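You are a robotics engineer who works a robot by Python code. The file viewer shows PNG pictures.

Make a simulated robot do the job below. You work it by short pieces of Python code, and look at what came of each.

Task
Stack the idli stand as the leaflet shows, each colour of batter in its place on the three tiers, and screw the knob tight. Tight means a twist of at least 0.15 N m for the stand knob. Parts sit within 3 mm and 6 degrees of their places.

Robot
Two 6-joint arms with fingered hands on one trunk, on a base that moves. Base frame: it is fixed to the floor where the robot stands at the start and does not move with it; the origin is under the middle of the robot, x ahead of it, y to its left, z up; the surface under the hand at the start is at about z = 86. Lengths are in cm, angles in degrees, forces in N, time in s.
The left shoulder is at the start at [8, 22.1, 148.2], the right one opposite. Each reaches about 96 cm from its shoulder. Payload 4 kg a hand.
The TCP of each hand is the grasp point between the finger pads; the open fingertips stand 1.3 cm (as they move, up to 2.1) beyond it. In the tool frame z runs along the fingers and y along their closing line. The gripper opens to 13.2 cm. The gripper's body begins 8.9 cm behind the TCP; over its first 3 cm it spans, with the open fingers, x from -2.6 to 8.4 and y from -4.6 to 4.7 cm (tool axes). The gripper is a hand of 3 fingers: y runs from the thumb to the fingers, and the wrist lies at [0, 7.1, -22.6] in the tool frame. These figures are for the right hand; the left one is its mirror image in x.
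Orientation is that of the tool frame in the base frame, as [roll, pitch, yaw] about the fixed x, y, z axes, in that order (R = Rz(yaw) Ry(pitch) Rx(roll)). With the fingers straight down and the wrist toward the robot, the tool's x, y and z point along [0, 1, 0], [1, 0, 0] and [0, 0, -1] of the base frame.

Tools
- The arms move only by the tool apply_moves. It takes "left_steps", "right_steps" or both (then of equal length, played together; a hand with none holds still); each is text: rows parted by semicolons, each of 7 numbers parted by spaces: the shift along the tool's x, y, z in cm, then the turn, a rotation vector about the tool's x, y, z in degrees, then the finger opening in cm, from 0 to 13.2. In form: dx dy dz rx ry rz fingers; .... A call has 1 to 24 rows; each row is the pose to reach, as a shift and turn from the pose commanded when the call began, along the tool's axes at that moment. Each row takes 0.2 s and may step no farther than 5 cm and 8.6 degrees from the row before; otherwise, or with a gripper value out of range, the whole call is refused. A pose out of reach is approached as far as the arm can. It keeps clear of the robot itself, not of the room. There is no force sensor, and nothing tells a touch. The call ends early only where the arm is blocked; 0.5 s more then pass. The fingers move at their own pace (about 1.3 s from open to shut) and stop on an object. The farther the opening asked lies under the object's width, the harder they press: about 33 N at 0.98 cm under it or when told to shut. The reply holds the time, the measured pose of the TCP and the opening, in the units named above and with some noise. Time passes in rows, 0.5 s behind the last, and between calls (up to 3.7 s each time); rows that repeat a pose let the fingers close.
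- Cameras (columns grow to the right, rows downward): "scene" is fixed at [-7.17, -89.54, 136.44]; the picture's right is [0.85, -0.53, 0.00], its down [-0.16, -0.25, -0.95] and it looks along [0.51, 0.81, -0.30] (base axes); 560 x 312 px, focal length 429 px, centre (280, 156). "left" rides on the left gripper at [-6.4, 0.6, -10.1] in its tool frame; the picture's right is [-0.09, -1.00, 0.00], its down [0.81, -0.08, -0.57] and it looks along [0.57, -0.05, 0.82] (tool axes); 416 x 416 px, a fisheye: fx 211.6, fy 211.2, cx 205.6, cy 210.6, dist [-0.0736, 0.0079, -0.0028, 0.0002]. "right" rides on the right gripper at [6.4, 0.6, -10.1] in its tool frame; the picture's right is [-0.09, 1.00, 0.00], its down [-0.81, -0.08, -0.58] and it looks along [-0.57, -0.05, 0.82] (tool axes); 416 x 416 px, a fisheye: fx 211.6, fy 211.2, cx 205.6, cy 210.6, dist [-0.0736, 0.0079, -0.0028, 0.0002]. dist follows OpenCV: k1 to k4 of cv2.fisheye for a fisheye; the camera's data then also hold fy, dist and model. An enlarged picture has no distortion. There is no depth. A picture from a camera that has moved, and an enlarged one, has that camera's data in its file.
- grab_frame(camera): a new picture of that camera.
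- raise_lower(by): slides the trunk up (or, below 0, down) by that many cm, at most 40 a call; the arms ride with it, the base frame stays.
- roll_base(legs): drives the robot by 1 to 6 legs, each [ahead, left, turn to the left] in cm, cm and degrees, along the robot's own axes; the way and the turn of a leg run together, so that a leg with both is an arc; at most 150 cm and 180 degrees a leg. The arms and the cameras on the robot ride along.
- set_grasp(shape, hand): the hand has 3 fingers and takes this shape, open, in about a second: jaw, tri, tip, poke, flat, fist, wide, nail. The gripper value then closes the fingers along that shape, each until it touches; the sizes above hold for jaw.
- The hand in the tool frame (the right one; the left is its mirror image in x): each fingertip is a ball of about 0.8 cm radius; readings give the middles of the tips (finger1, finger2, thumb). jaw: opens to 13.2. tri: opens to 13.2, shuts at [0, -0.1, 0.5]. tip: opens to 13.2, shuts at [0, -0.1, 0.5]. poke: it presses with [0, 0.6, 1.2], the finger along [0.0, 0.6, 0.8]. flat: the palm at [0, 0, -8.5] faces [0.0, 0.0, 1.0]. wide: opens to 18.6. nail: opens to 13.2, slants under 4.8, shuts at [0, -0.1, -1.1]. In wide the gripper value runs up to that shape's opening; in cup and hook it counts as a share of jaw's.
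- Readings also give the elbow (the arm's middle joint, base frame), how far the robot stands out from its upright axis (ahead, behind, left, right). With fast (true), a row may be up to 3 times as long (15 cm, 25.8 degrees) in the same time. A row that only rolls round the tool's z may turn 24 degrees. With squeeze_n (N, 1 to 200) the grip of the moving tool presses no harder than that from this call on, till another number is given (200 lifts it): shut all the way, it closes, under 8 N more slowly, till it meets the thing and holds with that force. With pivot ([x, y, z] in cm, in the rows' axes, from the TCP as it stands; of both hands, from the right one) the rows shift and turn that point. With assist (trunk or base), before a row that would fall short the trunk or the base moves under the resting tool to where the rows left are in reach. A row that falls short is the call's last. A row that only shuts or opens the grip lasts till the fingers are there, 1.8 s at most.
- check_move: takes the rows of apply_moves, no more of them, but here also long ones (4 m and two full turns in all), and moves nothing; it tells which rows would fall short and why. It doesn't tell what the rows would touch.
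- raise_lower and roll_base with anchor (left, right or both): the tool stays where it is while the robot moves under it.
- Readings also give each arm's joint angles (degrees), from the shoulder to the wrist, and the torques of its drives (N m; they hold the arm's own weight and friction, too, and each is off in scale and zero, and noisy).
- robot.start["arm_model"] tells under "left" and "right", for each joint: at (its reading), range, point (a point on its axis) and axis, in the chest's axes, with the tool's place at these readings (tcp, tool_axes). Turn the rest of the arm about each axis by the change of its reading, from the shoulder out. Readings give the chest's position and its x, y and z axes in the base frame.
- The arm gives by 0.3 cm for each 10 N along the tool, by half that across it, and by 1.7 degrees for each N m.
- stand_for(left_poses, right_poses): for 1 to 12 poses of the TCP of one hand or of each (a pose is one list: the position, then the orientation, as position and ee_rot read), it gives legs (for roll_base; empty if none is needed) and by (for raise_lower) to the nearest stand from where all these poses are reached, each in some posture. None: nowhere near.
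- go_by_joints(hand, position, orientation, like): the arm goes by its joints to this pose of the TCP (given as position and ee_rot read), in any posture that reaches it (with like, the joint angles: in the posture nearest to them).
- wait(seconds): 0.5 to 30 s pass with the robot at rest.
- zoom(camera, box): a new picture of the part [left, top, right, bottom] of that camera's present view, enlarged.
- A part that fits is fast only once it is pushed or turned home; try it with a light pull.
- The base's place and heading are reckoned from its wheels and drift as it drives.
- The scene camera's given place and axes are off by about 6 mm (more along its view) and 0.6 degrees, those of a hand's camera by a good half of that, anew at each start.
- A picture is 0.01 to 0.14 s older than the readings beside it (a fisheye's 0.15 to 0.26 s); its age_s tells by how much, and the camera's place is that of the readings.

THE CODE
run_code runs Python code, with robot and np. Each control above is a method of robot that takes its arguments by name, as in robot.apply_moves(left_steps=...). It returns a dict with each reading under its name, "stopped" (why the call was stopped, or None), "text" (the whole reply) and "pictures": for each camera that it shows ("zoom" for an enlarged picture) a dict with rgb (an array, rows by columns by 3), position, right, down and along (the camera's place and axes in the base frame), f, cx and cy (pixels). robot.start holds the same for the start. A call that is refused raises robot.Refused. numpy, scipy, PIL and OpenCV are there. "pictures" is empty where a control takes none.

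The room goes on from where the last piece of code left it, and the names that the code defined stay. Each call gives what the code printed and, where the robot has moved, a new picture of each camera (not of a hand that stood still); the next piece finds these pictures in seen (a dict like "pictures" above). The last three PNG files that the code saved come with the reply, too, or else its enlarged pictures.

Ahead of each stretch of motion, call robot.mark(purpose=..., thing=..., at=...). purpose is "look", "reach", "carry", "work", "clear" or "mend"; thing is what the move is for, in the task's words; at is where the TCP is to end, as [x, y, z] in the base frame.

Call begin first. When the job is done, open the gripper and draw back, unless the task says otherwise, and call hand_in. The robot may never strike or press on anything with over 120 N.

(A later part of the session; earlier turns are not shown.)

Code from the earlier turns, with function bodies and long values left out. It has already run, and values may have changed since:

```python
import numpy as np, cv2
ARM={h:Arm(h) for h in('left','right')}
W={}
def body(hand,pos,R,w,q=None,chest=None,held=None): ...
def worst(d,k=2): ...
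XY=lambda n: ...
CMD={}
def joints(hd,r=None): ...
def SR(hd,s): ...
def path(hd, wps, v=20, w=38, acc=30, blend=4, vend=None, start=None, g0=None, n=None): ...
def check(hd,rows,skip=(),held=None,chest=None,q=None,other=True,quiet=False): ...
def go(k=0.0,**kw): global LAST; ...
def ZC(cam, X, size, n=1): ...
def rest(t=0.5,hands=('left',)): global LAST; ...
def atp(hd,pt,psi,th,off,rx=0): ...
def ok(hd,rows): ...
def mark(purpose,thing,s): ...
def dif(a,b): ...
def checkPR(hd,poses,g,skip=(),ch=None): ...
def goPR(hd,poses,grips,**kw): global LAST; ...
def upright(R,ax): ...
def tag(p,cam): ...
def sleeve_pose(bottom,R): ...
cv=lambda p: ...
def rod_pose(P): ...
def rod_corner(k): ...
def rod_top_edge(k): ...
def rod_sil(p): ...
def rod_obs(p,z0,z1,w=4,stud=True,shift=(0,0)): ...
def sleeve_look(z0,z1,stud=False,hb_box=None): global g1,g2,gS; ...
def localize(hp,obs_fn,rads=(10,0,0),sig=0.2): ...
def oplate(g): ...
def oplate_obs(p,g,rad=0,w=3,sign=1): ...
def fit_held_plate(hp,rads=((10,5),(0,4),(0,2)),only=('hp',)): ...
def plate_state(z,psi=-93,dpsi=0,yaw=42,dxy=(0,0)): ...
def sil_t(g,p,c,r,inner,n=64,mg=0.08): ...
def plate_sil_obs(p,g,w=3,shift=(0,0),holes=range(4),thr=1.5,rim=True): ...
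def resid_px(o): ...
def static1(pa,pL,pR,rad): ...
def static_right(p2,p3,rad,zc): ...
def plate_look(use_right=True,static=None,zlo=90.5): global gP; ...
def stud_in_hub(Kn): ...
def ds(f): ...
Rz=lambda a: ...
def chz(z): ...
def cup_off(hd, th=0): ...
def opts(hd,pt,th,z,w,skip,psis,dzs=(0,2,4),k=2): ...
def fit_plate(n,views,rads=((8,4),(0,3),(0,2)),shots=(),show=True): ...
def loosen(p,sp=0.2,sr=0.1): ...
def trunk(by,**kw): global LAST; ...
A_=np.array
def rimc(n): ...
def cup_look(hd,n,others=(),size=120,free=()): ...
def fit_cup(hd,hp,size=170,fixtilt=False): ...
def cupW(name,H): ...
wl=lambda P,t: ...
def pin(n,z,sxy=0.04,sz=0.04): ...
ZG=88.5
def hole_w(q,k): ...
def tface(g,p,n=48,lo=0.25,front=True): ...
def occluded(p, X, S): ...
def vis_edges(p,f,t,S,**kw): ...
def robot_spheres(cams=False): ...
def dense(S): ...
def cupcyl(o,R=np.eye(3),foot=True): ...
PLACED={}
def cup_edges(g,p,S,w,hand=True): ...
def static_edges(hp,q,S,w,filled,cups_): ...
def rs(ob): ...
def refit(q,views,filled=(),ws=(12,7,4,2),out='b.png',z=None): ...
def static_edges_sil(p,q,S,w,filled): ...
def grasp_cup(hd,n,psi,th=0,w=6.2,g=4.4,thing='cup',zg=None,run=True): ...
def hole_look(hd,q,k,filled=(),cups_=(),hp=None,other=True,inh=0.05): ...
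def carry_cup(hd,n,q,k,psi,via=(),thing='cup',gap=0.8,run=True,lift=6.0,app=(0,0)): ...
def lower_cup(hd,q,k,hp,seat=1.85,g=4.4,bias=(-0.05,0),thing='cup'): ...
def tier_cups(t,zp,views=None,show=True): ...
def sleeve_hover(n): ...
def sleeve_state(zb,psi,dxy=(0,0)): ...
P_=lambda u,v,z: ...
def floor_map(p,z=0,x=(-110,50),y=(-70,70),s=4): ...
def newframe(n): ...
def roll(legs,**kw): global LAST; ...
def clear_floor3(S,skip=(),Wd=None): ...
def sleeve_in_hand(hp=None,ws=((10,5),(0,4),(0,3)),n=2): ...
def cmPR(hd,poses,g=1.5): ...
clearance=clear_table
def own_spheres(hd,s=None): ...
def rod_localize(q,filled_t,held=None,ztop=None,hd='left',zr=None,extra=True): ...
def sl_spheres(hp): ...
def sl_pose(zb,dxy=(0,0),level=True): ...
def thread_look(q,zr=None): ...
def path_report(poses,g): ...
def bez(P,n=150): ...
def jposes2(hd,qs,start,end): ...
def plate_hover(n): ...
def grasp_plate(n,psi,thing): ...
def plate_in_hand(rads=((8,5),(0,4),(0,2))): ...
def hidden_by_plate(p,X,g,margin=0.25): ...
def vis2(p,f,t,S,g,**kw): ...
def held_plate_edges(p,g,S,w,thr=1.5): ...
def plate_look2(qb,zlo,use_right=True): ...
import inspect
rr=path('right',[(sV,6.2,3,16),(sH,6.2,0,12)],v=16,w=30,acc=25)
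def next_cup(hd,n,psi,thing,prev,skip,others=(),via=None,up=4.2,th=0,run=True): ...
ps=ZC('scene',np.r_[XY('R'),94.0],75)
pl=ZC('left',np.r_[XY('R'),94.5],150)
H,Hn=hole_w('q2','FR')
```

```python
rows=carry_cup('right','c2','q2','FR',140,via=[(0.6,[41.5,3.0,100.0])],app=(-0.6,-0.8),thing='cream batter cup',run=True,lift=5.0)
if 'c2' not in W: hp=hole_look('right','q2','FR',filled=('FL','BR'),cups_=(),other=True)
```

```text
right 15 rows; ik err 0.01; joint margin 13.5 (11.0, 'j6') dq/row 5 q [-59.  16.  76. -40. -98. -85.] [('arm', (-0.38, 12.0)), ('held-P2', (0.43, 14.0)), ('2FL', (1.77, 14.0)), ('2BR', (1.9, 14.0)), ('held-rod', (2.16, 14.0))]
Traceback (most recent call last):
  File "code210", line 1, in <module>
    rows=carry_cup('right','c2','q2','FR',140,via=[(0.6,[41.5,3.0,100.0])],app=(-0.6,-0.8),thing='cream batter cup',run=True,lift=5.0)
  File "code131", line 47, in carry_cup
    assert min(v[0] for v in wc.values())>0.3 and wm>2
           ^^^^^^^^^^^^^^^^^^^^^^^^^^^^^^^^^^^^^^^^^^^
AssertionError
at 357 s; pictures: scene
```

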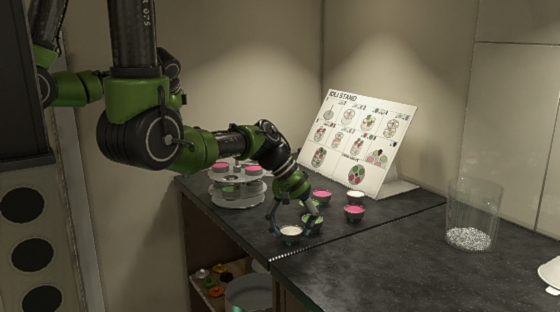

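```python
def armgap(sl,sr,z=157.9,gl=5.9,gr=5.9):
    ql=ARM['left'].ik(sl[:3],SR('left',sl),joints('left'),chz(z),clip=False); qr=ARM['right'].ik(sr[:3],SR('right',sr),A_([-58,18,77,-40,-100,-85.]),chz(z),clip=False)
    Sl=body('left',sl[:3],SR('left',sl),gl,ql[0],chz(z)); Sr=body('right',sr[:3],SR('right',sr),gr,qr[0],chz(z))
    D=np.linalg.norm(Sl[:,None,:3]-Sr[None,:,:3],axis=-1)-Sl[:,None,3]-Sr[None,:,3]
    i,j=np.unravel_index(D.argmin(),D.shape)
    return round(D.min(),1),Sl[i].round(1),Sr[j].round(1),round(ARM['left'].margin(ql[0]).min(),1),worst(clearance(Sl,()),2)
sFR=np.r_[41.96,15.08,99,140,0,0]; sBL=np.r_[49.84,22.18,99,126,0,0]
for sl in ([33,32.5,103.5,-122,0,0],[34,36,103,-122,0,0],[35,38,103,-115,0,0],[36,38,102,-100,0,0],[36,38,102,-130,0,0],[36,39,102,-140,0,0]):
    sl=A_(sl,) .astype(float)
    print(sl,armgap(sl,sFR)); s2=sl-[0,0,8,0,0,0]; print('    ',armgap(s2,sBL,149.9))
```

```text
[  33.    32.5  103.5 -122.     0.     0. ] (np.float64(-0.7), array([ 30. ,  24.4, 124.9,   4.3]), array([ 35. ,  20.7, 120. ,   4.3]), np.float64(15.3), [('lwall', 10.12), ('2FL', 10.65)])
     (np.float64(3.6), array([ 30. ,  24.4, 116.9,   4.3]), array([ 37.9,  16.4, 120.4,   3.9]), np.float64(15.3), [('P2', 7.6), ('table', 8.08)])
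[  34.   36.  103. -122.    0.    0.] (np.float64(0.8), array([ 31.3,  28. , 124.6,   4.3]), array([ 35. ,  20.7, 120. ,   4.3]), np.float64(18.1), [('lwall', 6.61), ('2FL', 11.55)])
     (np.float64(4.5), array([ 31.3,  28. , 116.6,   4.3]), array([ 40.5,  20.2, 120.8,   3.9]), np.float64(18.1), [('lwall', 6.61), ('S1', 7.34)])
[  35.   38.  103. -115.    0.    0.] (np.float64(1.6), array([ 33.2,  29.7, 124.5,   4.3]), array([ 35. ,  20.7, 120. ,   4.3]), np.float64(20.5), [('lwall', 4.27), ('2FL', 12.02)])
     (np.float64(2.9), array([ 33.2,  29.7, 116.5,   4.3]), array([ 44.1,  29.1, 120. ,   4.3]), np.float64(20.5), [('lwall', 4.27), ('S1', 5.92)])
[  36.   38.  102. -100.    0.    0.] (np.float64(0.5), array([ 35.8,  29.2, 123.2,   4.3]), array([ 35. ,  20.7, 120. ,   4.3]), np.float64(24.6), [('lwall', 3.83), ('2FL', 10.64)])
     (np.float64(1.0), array([ 35.8,  29.2, 115.2,   4.3]), array([ 44.1,  29.1, 120. ,   4.3]), np.float64(24.6), [('lwall', 3.83), ('S1', 4.95)])
[  36.   38.  102. -130.    0.    0.] (np.float64(2.2), array([ 32.7,  30.5, 123.9,   4.3]), array([ 35. ,  20.7, 120. ,   4.3]), np.float64(15.6), [('lwall', 4.89), ('2FL', 11.78)])
     (np.float64(3.6), array([ 32.7,  30.5, 115.9,   4.3]), array([ 44.1,  29.1, 120. ,   4.3]), np.float64(15.6), [('lwall', 4.89), ('S1', 4.96)])
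[  36.   39.  102. -140.    0.    0.] (np.float64(4.3), array([ 32. ,  32.4, 124.4,   4.3]), array([ 35. ,  20.7, 120. ,   4.3]), np.float64(-1.1), [('lwall', 2.96), ('S1', 12.11)])
     (np.float64(4.5), array([ 32. ,  32.4, 116.4,   4.3]), array([ 44.1,  29.1, 120. ,   4.3]), np.float64(-1.1), [('lwall', 2.96), ('S1', 4.63)])
at 357 s; pictures: none, as the robot has not moved
```

```python
for sl in ([33,32.5,103.5,-122,15,0],[34,34,101,-115,14,0],[34,35,101,-110,14,0],[33,35,100,-110,14,0],[32,35,100,-105,14,0],[34,35,100,-100,14,0]):
    sl=A_(sl,) .astype(float)
    print(sl,armgap(sl,sFR)); s2=sl-[0,0,8,0,0,0]; print('    ',armgap(s2,sBL,149.9))
print(ds(sleeve_hover)); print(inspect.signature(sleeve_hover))
for z in (157.9,150):
  for th in (12,16):
    print('S1 th',th,z); opts('left',[*XY('S1'),87.6],th,z,3.0,('table','S1'),range(-50,11,10),k=2)
```

```text
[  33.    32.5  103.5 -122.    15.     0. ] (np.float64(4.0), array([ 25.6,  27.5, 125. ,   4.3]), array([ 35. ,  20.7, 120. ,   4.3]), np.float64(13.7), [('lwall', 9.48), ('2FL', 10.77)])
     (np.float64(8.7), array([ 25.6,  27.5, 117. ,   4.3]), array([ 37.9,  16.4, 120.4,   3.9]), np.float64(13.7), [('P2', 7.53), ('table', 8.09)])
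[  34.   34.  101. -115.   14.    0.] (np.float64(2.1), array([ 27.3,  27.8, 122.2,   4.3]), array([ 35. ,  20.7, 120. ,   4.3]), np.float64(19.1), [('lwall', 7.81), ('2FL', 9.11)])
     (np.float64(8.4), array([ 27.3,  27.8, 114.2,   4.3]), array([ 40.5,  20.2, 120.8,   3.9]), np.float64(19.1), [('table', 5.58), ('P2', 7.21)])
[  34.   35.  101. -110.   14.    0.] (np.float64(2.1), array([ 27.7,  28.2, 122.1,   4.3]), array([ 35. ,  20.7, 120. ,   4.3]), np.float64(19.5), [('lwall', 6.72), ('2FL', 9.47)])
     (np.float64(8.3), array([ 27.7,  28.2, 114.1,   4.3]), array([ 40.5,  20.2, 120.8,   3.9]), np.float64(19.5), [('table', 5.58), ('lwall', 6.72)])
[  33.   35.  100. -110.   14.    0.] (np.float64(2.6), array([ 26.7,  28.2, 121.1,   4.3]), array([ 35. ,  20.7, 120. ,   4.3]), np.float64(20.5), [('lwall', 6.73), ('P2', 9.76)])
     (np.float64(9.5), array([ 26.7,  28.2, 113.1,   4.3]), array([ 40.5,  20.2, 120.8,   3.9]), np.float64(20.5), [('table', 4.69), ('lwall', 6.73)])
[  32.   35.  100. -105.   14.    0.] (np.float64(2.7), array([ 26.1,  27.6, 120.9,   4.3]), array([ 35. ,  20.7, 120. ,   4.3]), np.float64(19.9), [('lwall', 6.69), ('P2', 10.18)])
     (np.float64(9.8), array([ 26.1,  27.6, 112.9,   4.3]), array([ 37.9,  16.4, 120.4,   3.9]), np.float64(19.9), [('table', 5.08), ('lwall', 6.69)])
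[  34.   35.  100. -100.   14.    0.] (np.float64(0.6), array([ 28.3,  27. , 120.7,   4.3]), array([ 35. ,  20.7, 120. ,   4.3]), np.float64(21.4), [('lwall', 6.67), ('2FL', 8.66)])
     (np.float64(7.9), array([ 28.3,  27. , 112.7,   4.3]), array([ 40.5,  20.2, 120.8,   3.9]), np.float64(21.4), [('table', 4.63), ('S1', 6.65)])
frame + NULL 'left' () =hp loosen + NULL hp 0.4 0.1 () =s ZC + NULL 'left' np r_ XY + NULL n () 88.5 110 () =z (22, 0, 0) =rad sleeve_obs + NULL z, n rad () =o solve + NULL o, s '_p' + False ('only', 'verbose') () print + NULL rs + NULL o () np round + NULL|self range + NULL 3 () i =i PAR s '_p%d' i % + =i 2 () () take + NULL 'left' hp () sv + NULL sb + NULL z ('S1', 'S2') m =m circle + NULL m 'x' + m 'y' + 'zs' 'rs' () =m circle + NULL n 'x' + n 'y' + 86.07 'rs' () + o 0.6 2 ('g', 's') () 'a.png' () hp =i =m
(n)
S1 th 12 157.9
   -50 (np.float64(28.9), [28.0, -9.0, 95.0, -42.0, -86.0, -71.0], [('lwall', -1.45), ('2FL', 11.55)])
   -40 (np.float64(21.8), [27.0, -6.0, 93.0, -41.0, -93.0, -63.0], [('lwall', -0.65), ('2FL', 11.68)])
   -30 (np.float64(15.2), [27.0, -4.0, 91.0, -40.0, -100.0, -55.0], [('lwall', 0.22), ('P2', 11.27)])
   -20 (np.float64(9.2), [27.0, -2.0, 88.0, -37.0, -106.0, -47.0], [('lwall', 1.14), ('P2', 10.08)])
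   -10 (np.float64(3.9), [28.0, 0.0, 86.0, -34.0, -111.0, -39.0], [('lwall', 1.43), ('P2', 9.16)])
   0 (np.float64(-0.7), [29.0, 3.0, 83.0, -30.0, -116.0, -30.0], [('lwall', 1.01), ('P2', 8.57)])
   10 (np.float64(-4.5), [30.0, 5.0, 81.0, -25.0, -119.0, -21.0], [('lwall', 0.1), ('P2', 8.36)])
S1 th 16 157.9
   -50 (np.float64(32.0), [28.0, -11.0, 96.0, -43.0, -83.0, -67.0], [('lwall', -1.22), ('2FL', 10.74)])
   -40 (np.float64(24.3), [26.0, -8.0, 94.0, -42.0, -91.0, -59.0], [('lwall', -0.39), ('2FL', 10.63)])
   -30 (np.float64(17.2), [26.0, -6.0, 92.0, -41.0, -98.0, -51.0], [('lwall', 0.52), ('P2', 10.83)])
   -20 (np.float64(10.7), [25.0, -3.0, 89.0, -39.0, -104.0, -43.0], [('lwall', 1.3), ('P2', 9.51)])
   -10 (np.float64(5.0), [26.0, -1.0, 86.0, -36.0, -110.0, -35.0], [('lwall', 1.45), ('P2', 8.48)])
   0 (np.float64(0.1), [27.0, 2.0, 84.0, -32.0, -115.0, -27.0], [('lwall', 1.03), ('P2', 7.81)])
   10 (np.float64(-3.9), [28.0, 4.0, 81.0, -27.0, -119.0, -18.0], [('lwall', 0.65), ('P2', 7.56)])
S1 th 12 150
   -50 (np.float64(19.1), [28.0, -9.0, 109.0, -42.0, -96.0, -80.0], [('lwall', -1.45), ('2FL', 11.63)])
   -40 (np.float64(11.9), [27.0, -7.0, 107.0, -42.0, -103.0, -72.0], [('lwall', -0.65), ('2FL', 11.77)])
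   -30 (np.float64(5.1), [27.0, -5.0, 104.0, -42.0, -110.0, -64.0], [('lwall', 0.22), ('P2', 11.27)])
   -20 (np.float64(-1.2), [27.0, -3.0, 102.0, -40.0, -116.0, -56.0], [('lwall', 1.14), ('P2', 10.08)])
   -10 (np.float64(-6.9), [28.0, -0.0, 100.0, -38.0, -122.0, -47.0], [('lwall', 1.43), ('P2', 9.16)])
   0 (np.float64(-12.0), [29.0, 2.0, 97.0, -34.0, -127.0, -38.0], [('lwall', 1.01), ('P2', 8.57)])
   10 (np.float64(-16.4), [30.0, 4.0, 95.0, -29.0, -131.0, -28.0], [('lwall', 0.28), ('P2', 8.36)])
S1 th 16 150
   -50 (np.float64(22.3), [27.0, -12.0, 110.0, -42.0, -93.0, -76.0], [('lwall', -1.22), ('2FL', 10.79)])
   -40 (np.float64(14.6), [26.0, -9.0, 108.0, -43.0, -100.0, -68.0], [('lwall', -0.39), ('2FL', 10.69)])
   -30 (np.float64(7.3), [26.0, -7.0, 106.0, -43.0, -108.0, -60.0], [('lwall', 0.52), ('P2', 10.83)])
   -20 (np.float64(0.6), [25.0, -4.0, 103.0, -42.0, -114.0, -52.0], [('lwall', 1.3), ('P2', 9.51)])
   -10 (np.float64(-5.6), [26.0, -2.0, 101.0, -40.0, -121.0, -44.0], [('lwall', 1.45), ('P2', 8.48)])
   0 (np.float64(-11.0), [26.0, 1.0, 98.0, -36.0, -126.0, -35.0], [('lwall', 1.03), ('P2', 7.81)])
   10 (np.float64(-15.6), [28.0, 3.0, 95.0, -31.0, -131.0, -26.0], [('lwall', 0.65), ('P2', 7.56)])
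at 357 s; pictures: none, as the robot has not moved
```

```python
sL=A_([33,33.5,103.5,-121,14,0.])
rl=path('left',[(sL,5.9,0,15)],v=15,w=14,acc=25)
check('left',rl); print(ok('left',rl))
keep=CMD['left'].copy()
rr=carry_cup('right','c2','q2','FR',140,via=[(0.6,[41.5,3.0,100.0])],app=(-0.6,-0.8),thing='cream batter cup',run=False,lift=5.0)
print(len(rl),len(rr),[armgap(rl[min(i,len(rl)-1)][:6],rr[i][:6],gr=4.4)[0] for i in range(6,len(rr))])
```

```text
left 8 rows; ik err 0.01; joint margin 14.1 (5.0, 'j4') dq/row 4 q [  31.  -36.  133.   -9.  -56. -145.] [('lwall', (8.49, 7.0)), ('2FL', (10.66, 0.0)), ('P2', (11.08, 0.0)), ('1FL', (14.02, 0.0)), ('P1', (15.03, 0.0))]
left hand would fall short: row 4, 5, 6, 7, 8 (row 4: the arm would meet the robot's body; short by 0.4 cm and 5.0 degrees; no clear posture reaches the last pose from here; it does with the base 10.0 cm ahead and 0.0 to the left; it does with the tool turned by [8.0, 13.0, 0.0] degrees about the base axes; with assist the robot looks for a place from which the rows are in reach)
left fingertips at the last pose, as now bent (base frame): [[30.8, 30.7, 102.5], [32.8, 29.5, 103.2], [35.7, 36.5, 103.0]]
Traceback (most recent call last):
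  File "code213", line 3, in <module>
    check('left',rl); print(ok('left',rl))
                            ~~^^^^^^^^^^^
RuntimeError: not in reach
at 357 s; pictures: scene
```

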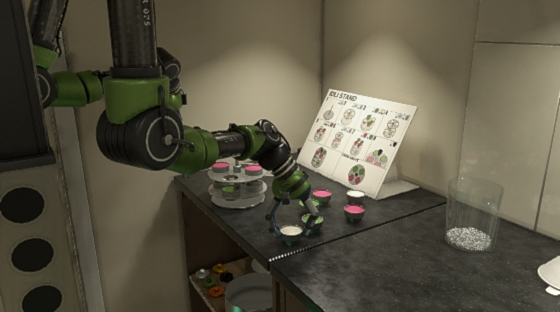

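```python
import io,contextlib
def okq(hd,rows):
    b=io.StringIO()
    try:
        with contextlib.redirect_stdout(b): ok(hd,rows)
        return True
    except RuntimeError: return False
for sl in ([36,38,102,-130,0,0],[36,38,102,-125,5,0],[37,38,101,-125,8,0],[37,39,101,-120,8,0],[36,39,101,-120,4,0],[36,39.5,101,-115,5,0],[36,38,102,-125,0,-5],[37,39,100,-115,10,0],[36,37,101,-120,5,-6],[36,37,101,-120,5,6]):
    sl=A_(sl).astype(float); rl=path('left',[(sl,5.9,0,15)],v=15,w=14,acc=25)
    q=check('left',rl,quiet=True)[0]
    g1=armgap(sl,sFR); g2=armgap(sl-[0,0,8,0,0,0],sBL,149.9)
    print(sl,okq('left',rl),q.round(0),g1[0],g2[0],g1[3],g2[4])
```

```text
[  36.   38.  102. -130.    0.    0.] False [  27.  -24.  125.  -16.  -64. -155.] 2.2 3.6 15.6 [('lwall', 4.89), ('S1', 4.96)]
[  36.   38.  102. -125.    5.    0.] False [  31.  -25.  125.  -14.  -62. -152.] 3.2 4.7 19.1 [('lwall', 4.51), ('S1', 4.89)]
[  37.   38.  101. -125.    8.    0.] False [  32.  -25.  123.  -10.  -59. -152.] 3.5 5.1 18.6 [('S1', 4.02), ('lwall', 4.36)]
[  37.   39.  101. -120.    8.    0.] False [  32.  -24.  123.  -14.  -60. -147.] 3.8 4.9 23.7 [('lwall', 3.15), ('S1', 3.34)]
[  36.   39.  101. -120.    4.    0.] False [  30.  -24.  123.  -18.  -63. -146.] 3.0 4.5 23.9 [('lwall', 3.32), ('S1', 3.48)]
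[  36.    39.5  101.  -115.     5.     0. ] False [  31.  -24.  123.  -20.  -64. -141.] 3.2 4.5 24.2 [('lwall', 2.59), ('S1', 3.27)]
[  36.   38.  102. -125.    0.   -5.] False [  28.  -21.  123.  -16.  -71. -152.] 3.4 2.1 18.5 [('lwall', 4.42), ('S1', 4.64)]
[  37.   39.  100. -115.   10.    0.] False [  32.  -25.  121.  -16.  -59. -140.] 3.5 5.6 25.8 [('S1', 2.45), ('lwall', 2.91)]
[  36.   37.  101. -120.    5.   -6.] False [  30.  -23.  123.  -14.  -69. -147.] 3.3 3.5 23.8 [('S1', 4.53), ('lwall', 4.9)]
[  36.   37.  101. -120.    5.    6.] False [  23.  -29.  125.  -27.  -58. -134.] -0.2 6.2 22.3 [('S1', 4.99), ('table', 5.31)]
at 357 s; pictures: scene
```

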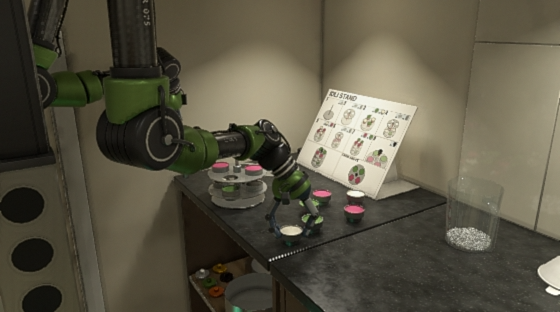

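```python
rng_=np.random.default_rng(0)
cur=CMD['left'].copy(); goal=A_([39.3,44.2,93,-20,13,0.])
qr1=ARM['right'].ik(sFR[:3],SR('right',sFR),A_([-58,18,77,-40,-100,-85.]),chz(157.9),clip=False)[0]; S1_=body('right',sFR[:3],SR('right',sFR),5.9,qr1,chz(157.9))
qr2=ARM['right'].ik(sBL[:3],SR('right',sBL),A_([-58,30,60,-40,-100,-75.]),chz(149.9),clip=False)[0]; S2_=body('right',sBL[:3],SR('right',sBL),5.9,qr2,chz(149.9))
def gap(A,B): return (np.linalg.norm(A[:,None,:3]-B[None,:,:3],axis=-1)-A[:,None,3]-B[None,:,3]).min()
res=[]; q0=joints('left')
for it in range(1500):
    sl=A_([rng_.uniform(22,44),rng_.uniform(24,42),rng_.uniform(98,112),rng_.uniform(-150,-60),rng_.uniform(-15,25),rng_.uniform(-15,15)])
    R=SR('left',sl); q,e=ARM['left'].ik(sl[:3],R,q0,chz(157.9),clip=False)
    if e>0.1 or ARM['left'].margin(q).min()<5: continue
    eo=36.6*np.sin(np.radians(-q[1]))*np.sin(np.radians(q[0]))
    if eo>5.2: continue
    S=body('left',sl[:3],R,5.9,q,chz(157.9)); Sb=S-[0,0,8,0]
    g1,g2=gap(S,S1_),gap(Sb,S2_)
    if min(g1,g2)<2.0: continue
    c=min(clearance(Sb,()).values())
    if c<2.5: continue
    d=lambda a,b: max(np.linalg.norm(a[:3]-b[:3])/20,np.linalg.norm(a[3:]-b[3:])/38)
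    res.append((d(cur,sl)+d(sl,goal),sl,q,g1,g2,c))
res.sort(key=lambda r:r[0]); print(len(res))
for r in res[:14]: print(round(r[0],2),r[1].round(0),r[2].round(0),np.round(r[3:],1))
```

```text
56
2.71 [ 23.  29. 100. -99.   5.  -0.] [  5. -48. 133. -39. -74. -94.] [ 6.3  9.7 12.3]
2.72 [ 29.  28. 105. -92.   8.  -1.] [ -2. -40. 138. -39. -90. -90.] [2.4 4.1 7.7]
2.72 [ 25.  26. 105. -99.   6.   3.] [-22. -45. 139. -44. -98. -80.] [ 4.1  5.3 10.2]
2.72 [ 24.  30. 101. -83.  11.   0.] [  4. -47. 132. -41. -81. -78.] [ 5.5  9.2 10.7]
2.73 [ 25.  24. 104. -81.  10.  -5.] [ -17.  -45.  139.  -35. -100.  -66.] [4.2 5.1 9.7]
2.74 [ 25.  28. 104. -73.  11.  -7.] [  4. -45. 139. -35. -92. -76.] [5.  6.8 9.9]
2.75 [ 24.  29.  98. -62.  15.   5.] [ -19.  -41.  124.  -41. -108.  -42.] [2.3 6.7 8.1]
2.76 [ 24.  35. 101. -64.  16.   5.] [  9. -43. 129. -47. -89. -64.] [3.4 9.4 9. ]
2.76 [ 22.  30.  99. -81.  15.  -2.] [  4. -52. 130. -42. -72. -69.] [ 8.9 12.3 11.3]
2.77 [  24.   30.  103. -106.   -2.   -2.] [   9.  -43.  136.  -36.  -79. -113.] [ 3.8  7.2 12.1]
2.77 [ 35.  34. 111. -77.  15.  -6.] [  17.  -26.  142.  -33.  -97. -100.] [2.9 2.8 8.2]
2.77 [ 22.  31.  99. -91.  -4.   6.] [ -4. -42. 127. -46. -92. -88.] [ 3.1  7.8 11.9]
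2.77 [ 26.  29. 108. -86.  12.   8.] [ -17.  -46.  141.  -49. -102.  -72.] [ 4.9  5.4 11.2]
2.79 [ 23.  31. 100. -93.  -2.  10.] [ -9. -42. 128. -50. -93. -85.] [ 2.8  7.3 11.3]
at 357 s; pictures: none, as the robot has not moved
```

```python
sL=A_([26.0,28.0,103,-102,6,0.])
rl=path('left',[(sL,5.9,0,15)],v=15,w=20,acc=25)
check('left',rl); good=okq('left',rl); print(good,armgap(sL,sFR)[0],armgap(sL-[0,0,8,0,0,0],sBL,149.9)[0])
keep=CMD['left'].copy(); CMD['left']=sL.copy()
rr=carry_cup('right','c2','q2','FR',140,via=[(0.6,[41.5,3.0,100.0])],app=(-0.6,-0.8),thing='cream batter cup',run=False,lift=5.0)
CMD['left']=keep
gs=[armgap(rl[min(i,len(rl)-1)][:6],rr[i][:6],gr=4.4)[0] for i in range(5,len(rr))]; print(len(rl),len(rr),gs)
if good and min(gs)>2:
    mark('carry','cream batter cup',rr[-1][:6]-[0,0,2.3,0,0,0])
    go(left=rl,right=rr); rest(hands=('right',)); del W['c2']
    hp=hole_look('right','q2','FR',filled=('FL','BR'),cups_=(),other=True)
```

```text
left 9 rows; ik err 0.01; joint margin 10.9 (8.0, 'j4') dq/row 7 q [ -4. -45. 136. -39. -81. -93.] [('lwall', (10.22, 0.0)), ('2FL', (10.7, 0.0)), ('P2', (11.09, 0.0)), ('1FL', (14.04, 0.0)), ('P1', (15.03, 0.0))]
True 4.5 6.8
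right 15 rows; ik err 0.01; joint margin 13.5 (11.0, 'j6') dq/row 5 q [-59.  16.  76. -40. -98. -85.] [('arm', (-0.38, 12.0)), ('held-P2', (0.43, 14.0)), ('2FL', (1.77, 14.0)), ('2BR', (1.9, 14.0)), ('held-rod', (2.16, 14.0))]
9 15 [np.float64(16.5), np.float64(13.4), np.float64(10.6), np.float64(8.1), np.float64(6.0), np.float64(4.7), np.float64(4.2), np.float64(4.4), np.float64(4.6), np.float64(4.6)]
t 361.1 left at [  26.57   27.86  102.71 -102.5     6.1    -0.2 ] off [ 0.57 -0.14 -0.29 -0.5   0.1  -0.2 ] grip 5.83 tips [[-1.25, 3.75, 0.62], [1.19, 3.67, 0.43], [0.0, -3.79, 0.42]] q [-2.8, -45.3, 0.0, 135.8, -39.0, -80.0, -93.2] tq [-0.32, -4.18, 0.46, 8.37, -0.48, 0.03, 0.06] chest [3.97, 0.36, 157.84] stopped None
t 361.1 right at [ 42.57  14.65  98.1  139.1   -0.7   -0.4 ] off [ 0.56 -0.41 -0.13 -0.9  -0.1  -0.43] grip 4.6 tips [[1.23, 3.12, 0.48], [-1.19, 3.06, 0.44], [0.03, -3.28, 0.42]] q [-58.9, 16.6, 0.0, 75.9, -39.5, -98.0, -85.3] tq [0.74, 16.6, 0.04, 9.57, -0.74, -0.03, -0.02] chest [3.97, 0.36, 157.84] stopped None
t 361.6 right at [ 42.57  14.64  98.09 139.1   -0.7   -0.4 ] off [ 0.56 -0.42 -0.14 -0.9  -0.1  -0.43] grip 4.6 tips [[1.23, 3.12, 0.48], [-1.19, 3.06, 0.44], [0.03, -3.28, 0.42]] q [-58.9, 16.6, 0.0, 75.9, -39.5, -98.0, -85.3] tq [1.29, 18.0, -0.13, 9.67, -0.71, -0.09, -0.15] chest [3.97, 0.36, 157.84] stopped None
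cup [(1.14, 19), (1.72, 17), (0.29, 14)] scene [(2.17, 20), (0.64, 18), (0.9, 10), (2.58, 15), (0.6, 6), (0.91, 5)] static [(0.38, 76), (0.53, 32), (0.63, 12)] [(0.48, 43), (0.29, 34), (0.38, 13)] other [(1.0, 13)] [(0.08, 10), (0.37, 12), (1.16, 19)]
in hand [-0.01  0.02 -0.37 -0.81  0.4 ] was [-0.01  0.02 -0.37  0.54 -0.61] shot [ 0.03 -0.08  0.   -0.21  0.15  0.05]
right true [ 41.99  15.13  98.12 139.97  -0.45  -0.29] true-cmd [-0.02  0.07 -0.11 -0.03  0.15 -0.31]
foot - hole [-0.08  0.02  0.68] rim above plate 3.93 tilt [1.2 1. ] nominal - hole [-0.02 -0.02]
at 362 s; pictures: scene, right, left, a.png, b.png
```

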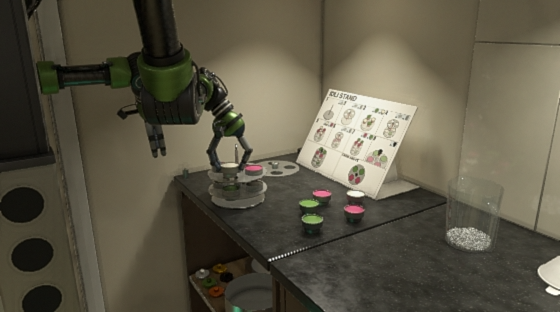

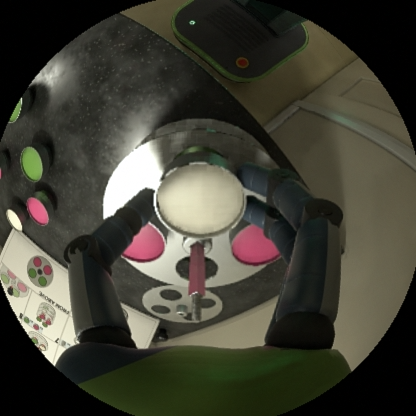

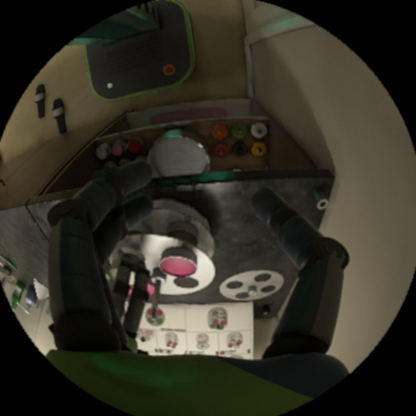

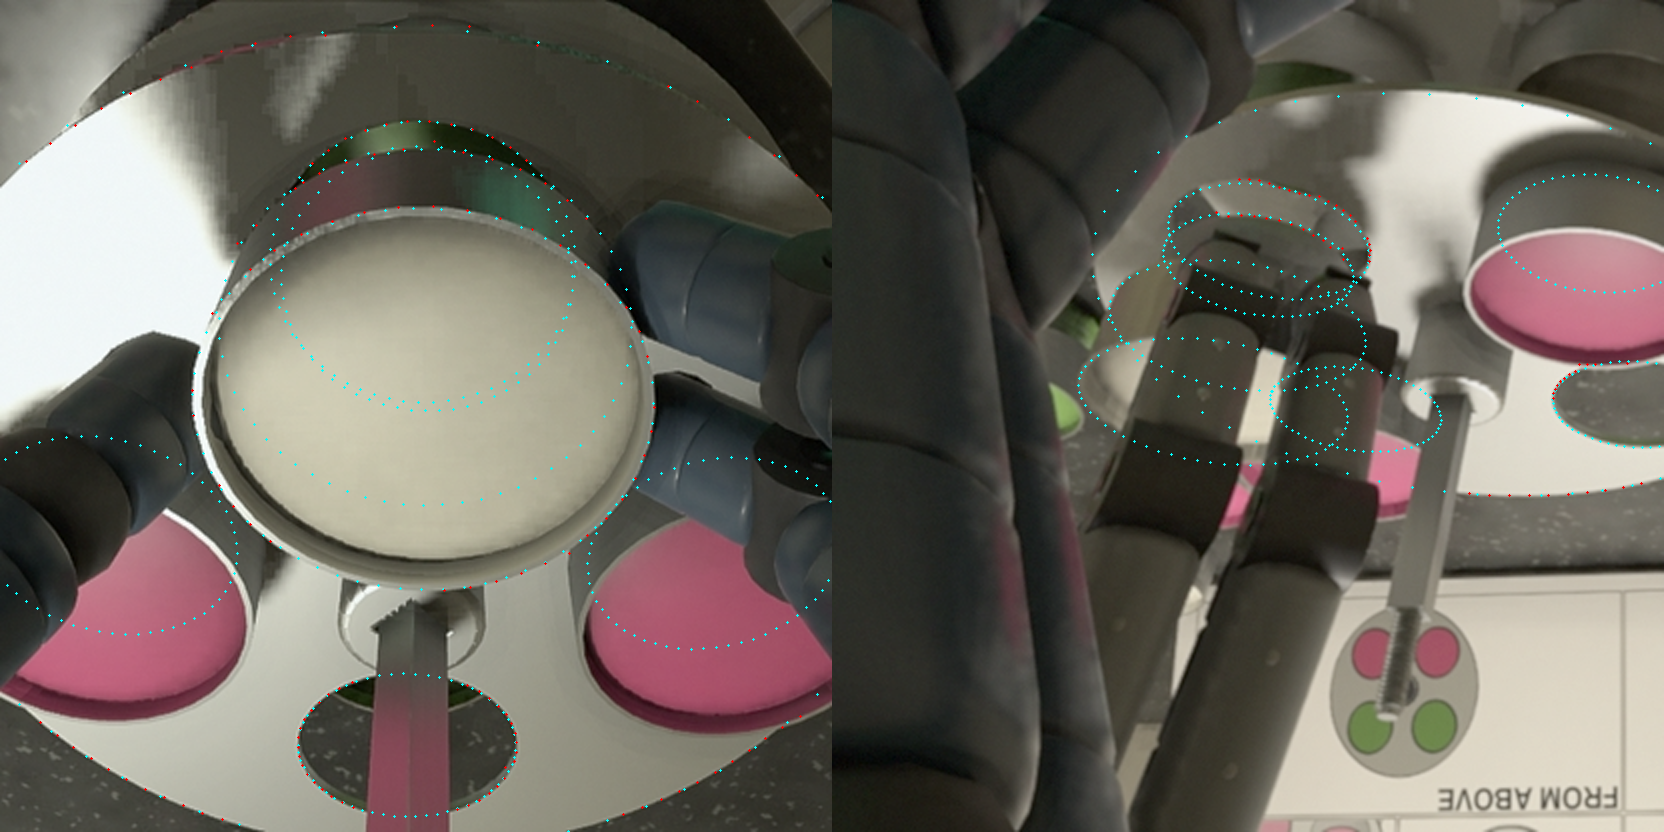

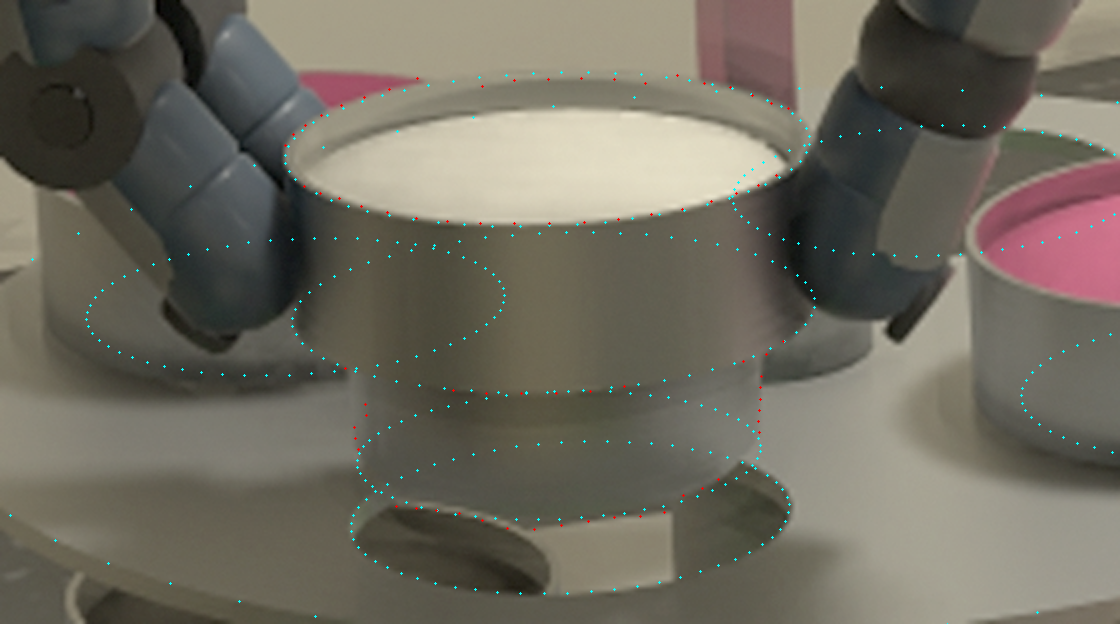

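```python
lower_cup('right','q2','FR',hp,seat=1.85,bias=(-0.02,-0.01),thing='cream batter cup')
```

```text
shift [ 0.04 -0.04] down 2.08 5
t 362.8 right at [ 42.71  14.6   96.07 139.1   -0.7   -0.4 ] off [ 0.68 -0.49  0.03 -0.87 -0.25 -0.11] grip 4.6 tips [[1.23, 3.12, 0.48], [-1.19, 3.06, 0.44], [0.03, -3.28, 0.42]] q [-58.8, 17.0, 0.0, 72.0, -39.3, -95.2, -83.1] tq [1.02, 18.85, 0.01, 9.5, -0.69, -0.05, -0.11] chest [3.97, 0.37, 157.84] stopped None
t 363.3 right at [ 42.71  14.6   96.06 139.1   -0.7   -0.4 ] off [ 0.68 -0.49  0.02 -0.87 -0.25 -0.11] grip 4.6 tips [[1.23, 3.12, 0.48], [-1.19, 3.06, 0.44], [0.03, -3.28, 0.42]] q [-58.8, 17.0, 0.0, 72.0, -39.3, -95.2, -83.0] tq [0.91, 16.71, -0.17, 10.63, -0.67, -0.1, -0.03] chest [3.97, 0.37, 157.84] stopped None
rim - hole by readings [ 0.15 -0.07  1.96]
at 363 s; pictures: scene, right, a.png
```

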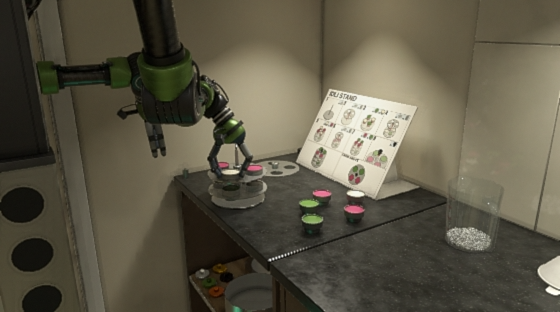

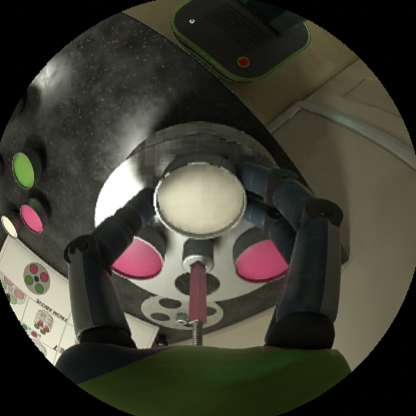

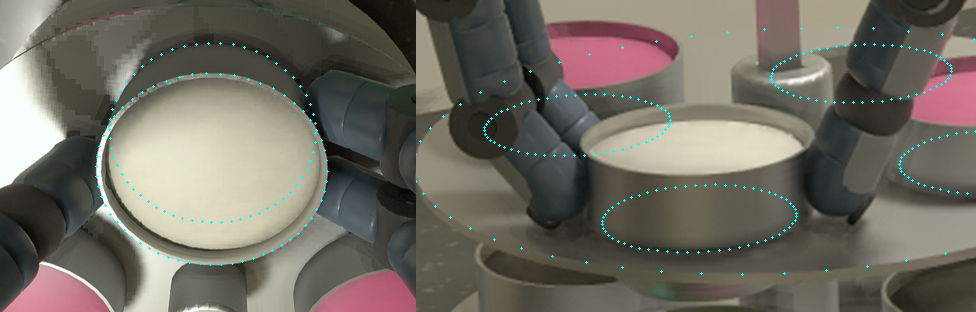

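```python
H,Hn=hole_w('q2','FR'); PLACED['2FR']=np.r_[H[:2],94.56+1.8]; cupW('2FR',np.r_[H[:2],94.56])
s0=CMD['right'].copy(); sU=s0.copy(); sU[2]+=4.2
sH=atp('right',[*XY('c3'),ZG+5.6],146,0,cup_off('right',0)); sH8=sH+[0,0,8,0,0,0]
rows=path('right',[(sU,5.9,1.5,10),(np.r_[44.5,7.0,101.5,141,0,0],6.2,7,22),(sH8,6.2,0,24)],v=24,w=40,acc=25,g0=5.9)
a=check('right',rows,skip=('table','2FR','P2')); b=check('right',rows[3:],skip=('table',)); o=ok('right',rows)
print(ds(trunk))
```

```text
right 14 rows; ik err 0.01; joint margin 14.3 (2.0, 'j6') dq/row 7 q [ -22.   36.   52.  -35.  -68. -117.] [('2FL', (1.25, 0.0)), ('2BR', (1.32, 0.0)), ('rod', (3.72, 0.0)), ('1FR', (3.96, 0.0)), ('1BR', (4.28, 0.0))]
right 11 rows; ik err 0.01; joint margin 14.6 (0.0, 'j6') dq/row 7 q [ -22.   36.   52.  -35.  -68. -117.] [('2FR', (3.05, 0.0)), ('2BR', (4.51, 0.0)), ('rod', (4.8, 0.0)), ('P2', (4.81, 0.0)), ('2FL', (5.41, 0.0))]
np array + NULL|self LAST 'chest position' () =c0 robot raise_lower () 'by' by kw () =r, r =LAST LOG append + NULL|self r () r 'chest position' 2 c0 2 - =d ('left', 'right') =hd kw get + NULL|self 'anchor' () hd 'both' CMD hd 2 d += report + NULL r, hd () r 'stopped' print + NULL r 'text' () RuntimeError + NULL 'stopped' () r
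at 363 s; pictures: scene
```

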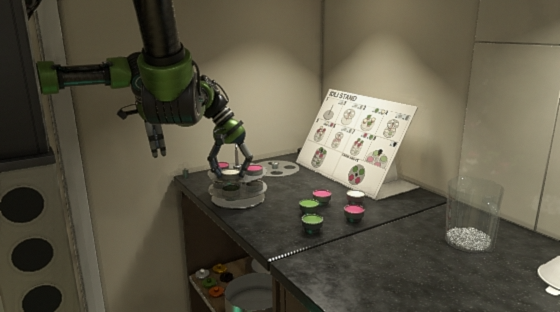

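```python
mark('clear','cream batter cup',sU)
go(right=np.array([np.r_[s0,5.9]]))
mark('reach','cream batter cup',sH)
go(right=rows)
trunk(-8)
rest(hands=('right',))
hp=cup_look('right','c3',others=('p3','p4'))
```

```text
t 364.5 right at [ 42.69  14.56  95.98 139.1   -0.7   -0.4 ] off [ 0.66 -0.53 -0.06 -0.87 -0.25 -0.11] grip 5.82 tips [[1.2, 3.69, 0.48], [-1.23, 3.67, 0.6], [-0.01, -3.85, 0.46]] q [-58.8, 17.0, 0.0, 71.8, -39.3, -95.1, -83.0] tq [0.86, 17.43, 0.2, 9.07, -0.7, -0.03, -0.14] chest [3.96, 0.37, 157.84] stopped None
t 367.8 right at [ 72.97  -4.66 102.78 145.4   -0.4   -0.2 ] off [ 0.23 -0.97  0.19 -0.6  -0.4  -0.2 ] grip 6.08 tips [[1.27, 3.85, 0.54], [-1.17, 3.76, 0.46], [0.0, -3.99, 0.35]] q [-22.0, 36.8, 0.0, 51.5, -35.1, -67.7, -116.8] tq [1.48, 25.08, -0.63, 9.17, -0.74, 0.22, -0.13] chest [4.04, 0.26, 157.9] stopped None
t 369.4 left at [  26.46   27.78   94.83 -102.7     6.1    -0.2 ] off [ 0.46 -0.22 -0.12 -0.7   0.1  -0.2 ] grip 5.83 tips [[-1.25, 3.75, 0.62], [1.19, 3.67, 0.43], [0.0, -3.79, 0.42]] q [-3.1, -45.4, 0.0, 135.8, -39.1, -80.1, -92.9] tq [0.4, -4.54, 0.46, 7.88, -0.34, 0.0, 0.02] chest [4.26, 0.37, 149.85] stopped None
t 369.4 right at [ 73.03  -4.62  94.7  145.3   -0.3   -0.1 ] off [ 0.29 -0.93  0.16 -0.7  -0.3  -0.1 ] grip 6.08 tips [[1.27, 3.85, 0.54], [-1.17, 3.76, 0.46], [0.0, -3.99, 0.35]] q [-22.0, 36.8, 0.0, 51.7, -35.2, -67.7, -116.8] tq [1.24, 25.22, -0.65, 10.15, -0.66, 0.26, -0.08] chest [4.26, 0.37, 149.85] stopped None
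t 369.9 right at [ 73.05  -4.63  94.66 145.3   -0.3   -0.1 ] off [ 0.31 -0.94  0.12 -0.7  -0.3  -0.1 ] grip 6.08 tips [[1.27, 3.85, 0.54], [-1.17, 3.76, 0.46], [0.0, -3.99, 0.35]] q [-22.0, 36.9, 0.0, 51.5, -35.2, -67.7, -116.8] tq [0.46, 23.9, -0.42, 10.37, -0.54, 0.06, -0.02] chest [4.28, 0.37, 149.85] stopped None
c3 px 0.36 n 43 others [(0.2, 41), (0.15, 48)] shot [0.33 0.08 0.04 0.09 0.06 0.16]
right true [ 72.58  -3.68  94.79 145.98  -0.47  -0.16] true-cmd [-0.16  0.01  0.25 -0.02 -0.47 -0.16]
at 370 s; pictures: scene, right, left, a.png
```

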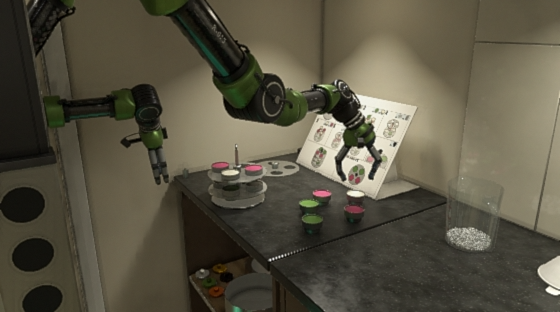

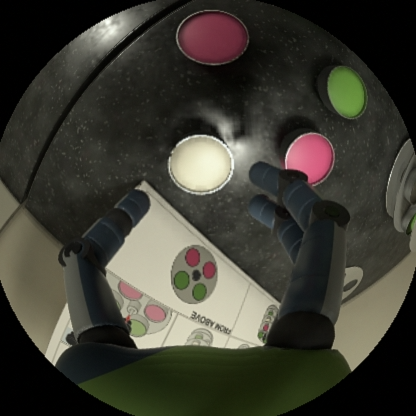

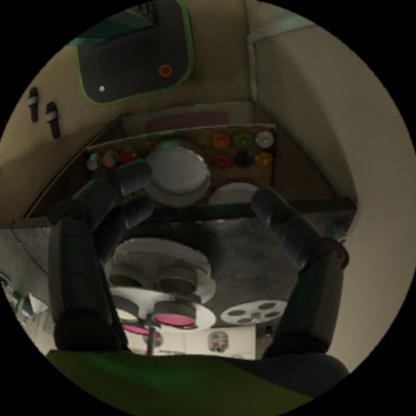

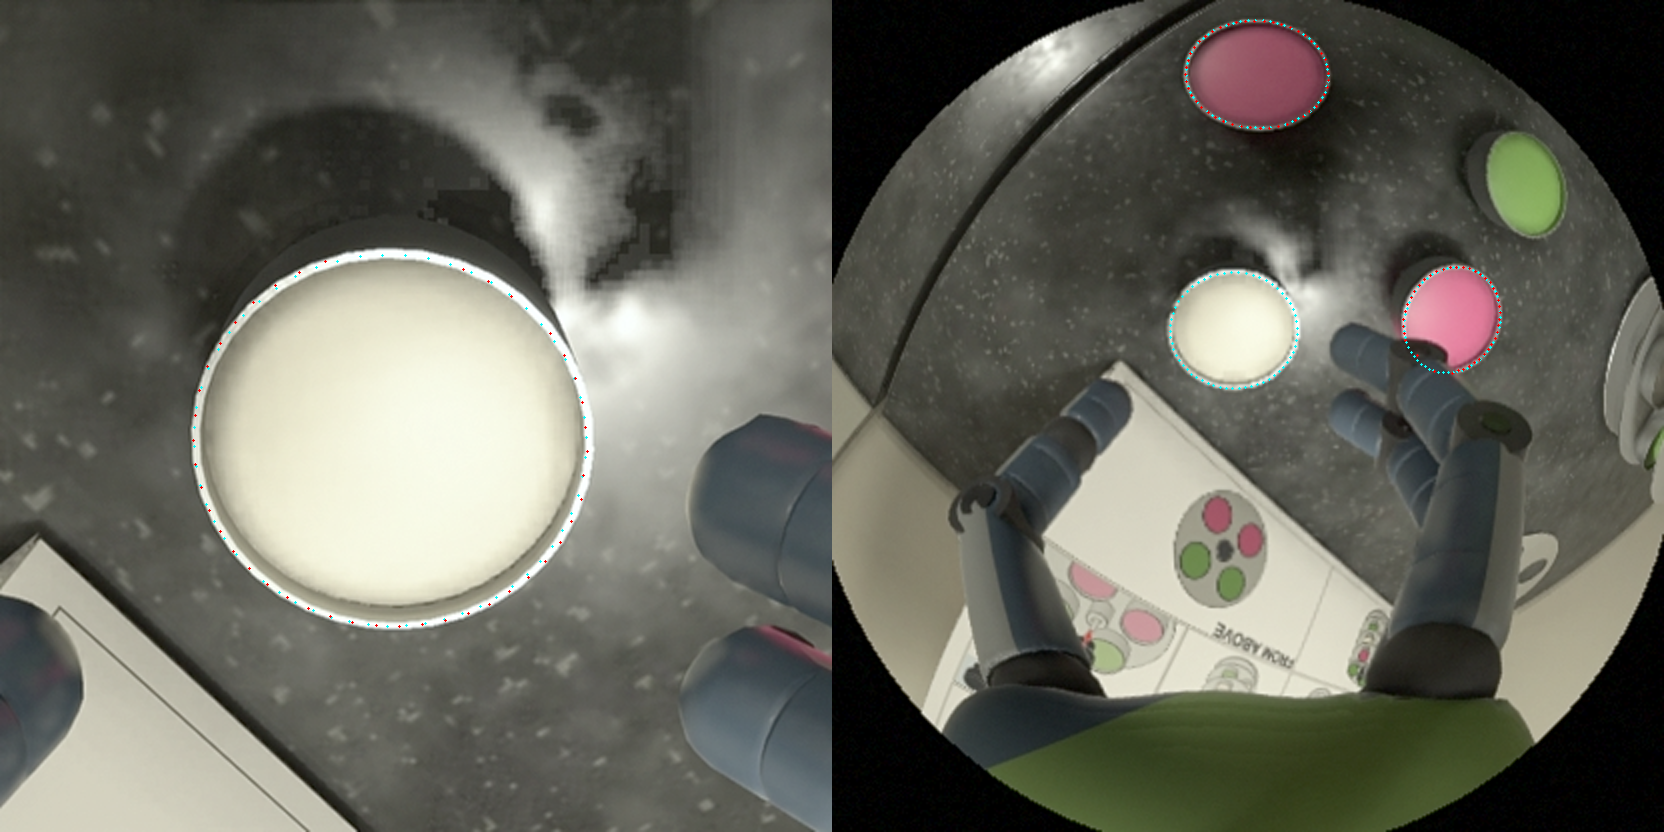

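```python
ps=ZC('scene',np.r_[XY('R'),94.0],75)
pl=ZC('left',np.r_[XY('R'),94.5],150)
refit('q2',[pl,ps],filled=('FL','BR','FR'))
H,Hn=hole_w('q2','BL')
for z in (157.9,156,154):
    print(z); opts('right',H+[0,0,1.0],0,z,5.9,('table','P2'),range(118,134,4),k=3)
hp=grasp_cup('right','c3',146,0,thing='cream batter cup')
```

```text
q2 [(1.2, 17), (0.51, 8), (0.31, 31), (1.04, 5)] pos [45.94 18.63 94.57] tilt [-0.43 -0.5 ] yaw 34.87
157.9
   118 None
   122 None
   126 (np.float64(19.3), [-55.0, 40.0, 42.0, -37.0, -96.0, -70.0], [('2BR', 1.31), ('2FL', 1.36), ('rod', 2.33)])
   130 (np.float64(20.8), [-55.0, 39.0, 44.0, -38.0, -94.0, -73.0], [('2FL', 1.08), ('2BR', 1.6), ('rod', 2.32)])
156
   118 (np.float64(13.0), [-55.0, 41.0, 43.0, -36.0, -102.0, -65.0], [('2BR', 0.75), ('2FL', 1.92), ('rod', 2.45)])
   122 (np.float64(14.5), [-55.0, 40.0, 45.0, -37.0, -101.0, -69.0], [('2BR', 1.03), ('2FL', 1.65), ('rod', 2.37)])
   126 (np.float64(16.0), [-55.0, 39.0, 47.0, -38.0, -99.0, -72.0], [('2BR', 1.31), ('2FL', 1.36), ('rod', 2.33)])
   130 (np.float64(17.7), [-55.0, 38.0, 49.0, -38.0, -97.0, -76.0], [('2FL', 1.08), ('2BR', 1.6), ('rod', 2.32)])
154
   118 (np.float64(9.6), [-55.0, 40.0, 48.0, -36.0, -105.0, -68.0], [('2BR', 0.75), ('2FL', 1.92), ('rod', 2.45)])
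   122 (np.float64(11.2), [-55.0, 39.0, 50.0, -37.0, -104.0, -71.0], [('2BR', 1.03), ('2FL', 1.65), ('rod', 2.37)])
   126 (np.float64(12.9), [-55.0, 38.0, 52.0, -38.0, -102.0, -75.0], [('2BR', 1.31), ('2FL', 1.36), ('rod', 2.33)])
   130 (np.float64(14.7), [-55.0, 37.0, 54.0, -39.0, -100.0, -78.0], [('2FL', 1.08), ('2BR', 1.6), ('rod', 2.32)])
right 6 rows; ik err 0.01; joint margin 35.0 (5.0, 'j4') dq/row 4 q [ -22.   39.   37.  -39.  -58. -109.] [('c3', (0.51, 3.5)), ('p3', (1.47, 5.0)), ('leaflet', (2.96, 5.0)), ('leafback', (3.32, 5.0)), ('p4', (6.38, 3.5))]
t 373.4 right at [ 73.11  -4.73  88.96 145.3    0.1    0.3 ] off [ 0.37 -1.04 -0.03 -0.7   0.1   0.3 ] grip 4.58 tips [[1.18, 3.09, 0.55], [-1.25, 3.07, 0.42], [0.05, -3.09, 0.45]] q [-22.0, 40.9, 0.0, 34.2, -39.8, -56.7, -107.3] tq [0.46, 26.18, 0.01, 8.85, -0.7, 0.17, -0.08] chest [4.28, 0.37, 149.85] stopped None
t 373.9 right at [ 73.11  -4.73  88.96 145.3    0.1    0.3 ] off [ 0.37 -1.04 -0.03 -0.7   0.1   0.3 ] grip 4.58 tips [[1.18, 3.09, 0.55], [-1.25, 3.07, 0.42], [0.03, -3.25, 0.33]] q [-22.0, 40.9, 0.0, 34.2, -39.8, -56.7, -107.3] tq [1.25, 25.98, -1.4, 10.05, -0.7, 0.05, -0.02] chest [4.28, 0.37, 149.85] stopped None
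right true [ 72.73  -3.61  88.94 146.16   0.03   0.42] true-cmd [-0.    0.08 -0.05  0.16  0.03  0.42]
in hand: ridge [ 0.08  0.06 -0.4 ] edges [-0.    0.05 -0.27  0.35 -0.58] [(0.28, 24), (0.23, 19), (0.24, 13)]
at 374 s; pictures: scene, right, b.png, a.png
```

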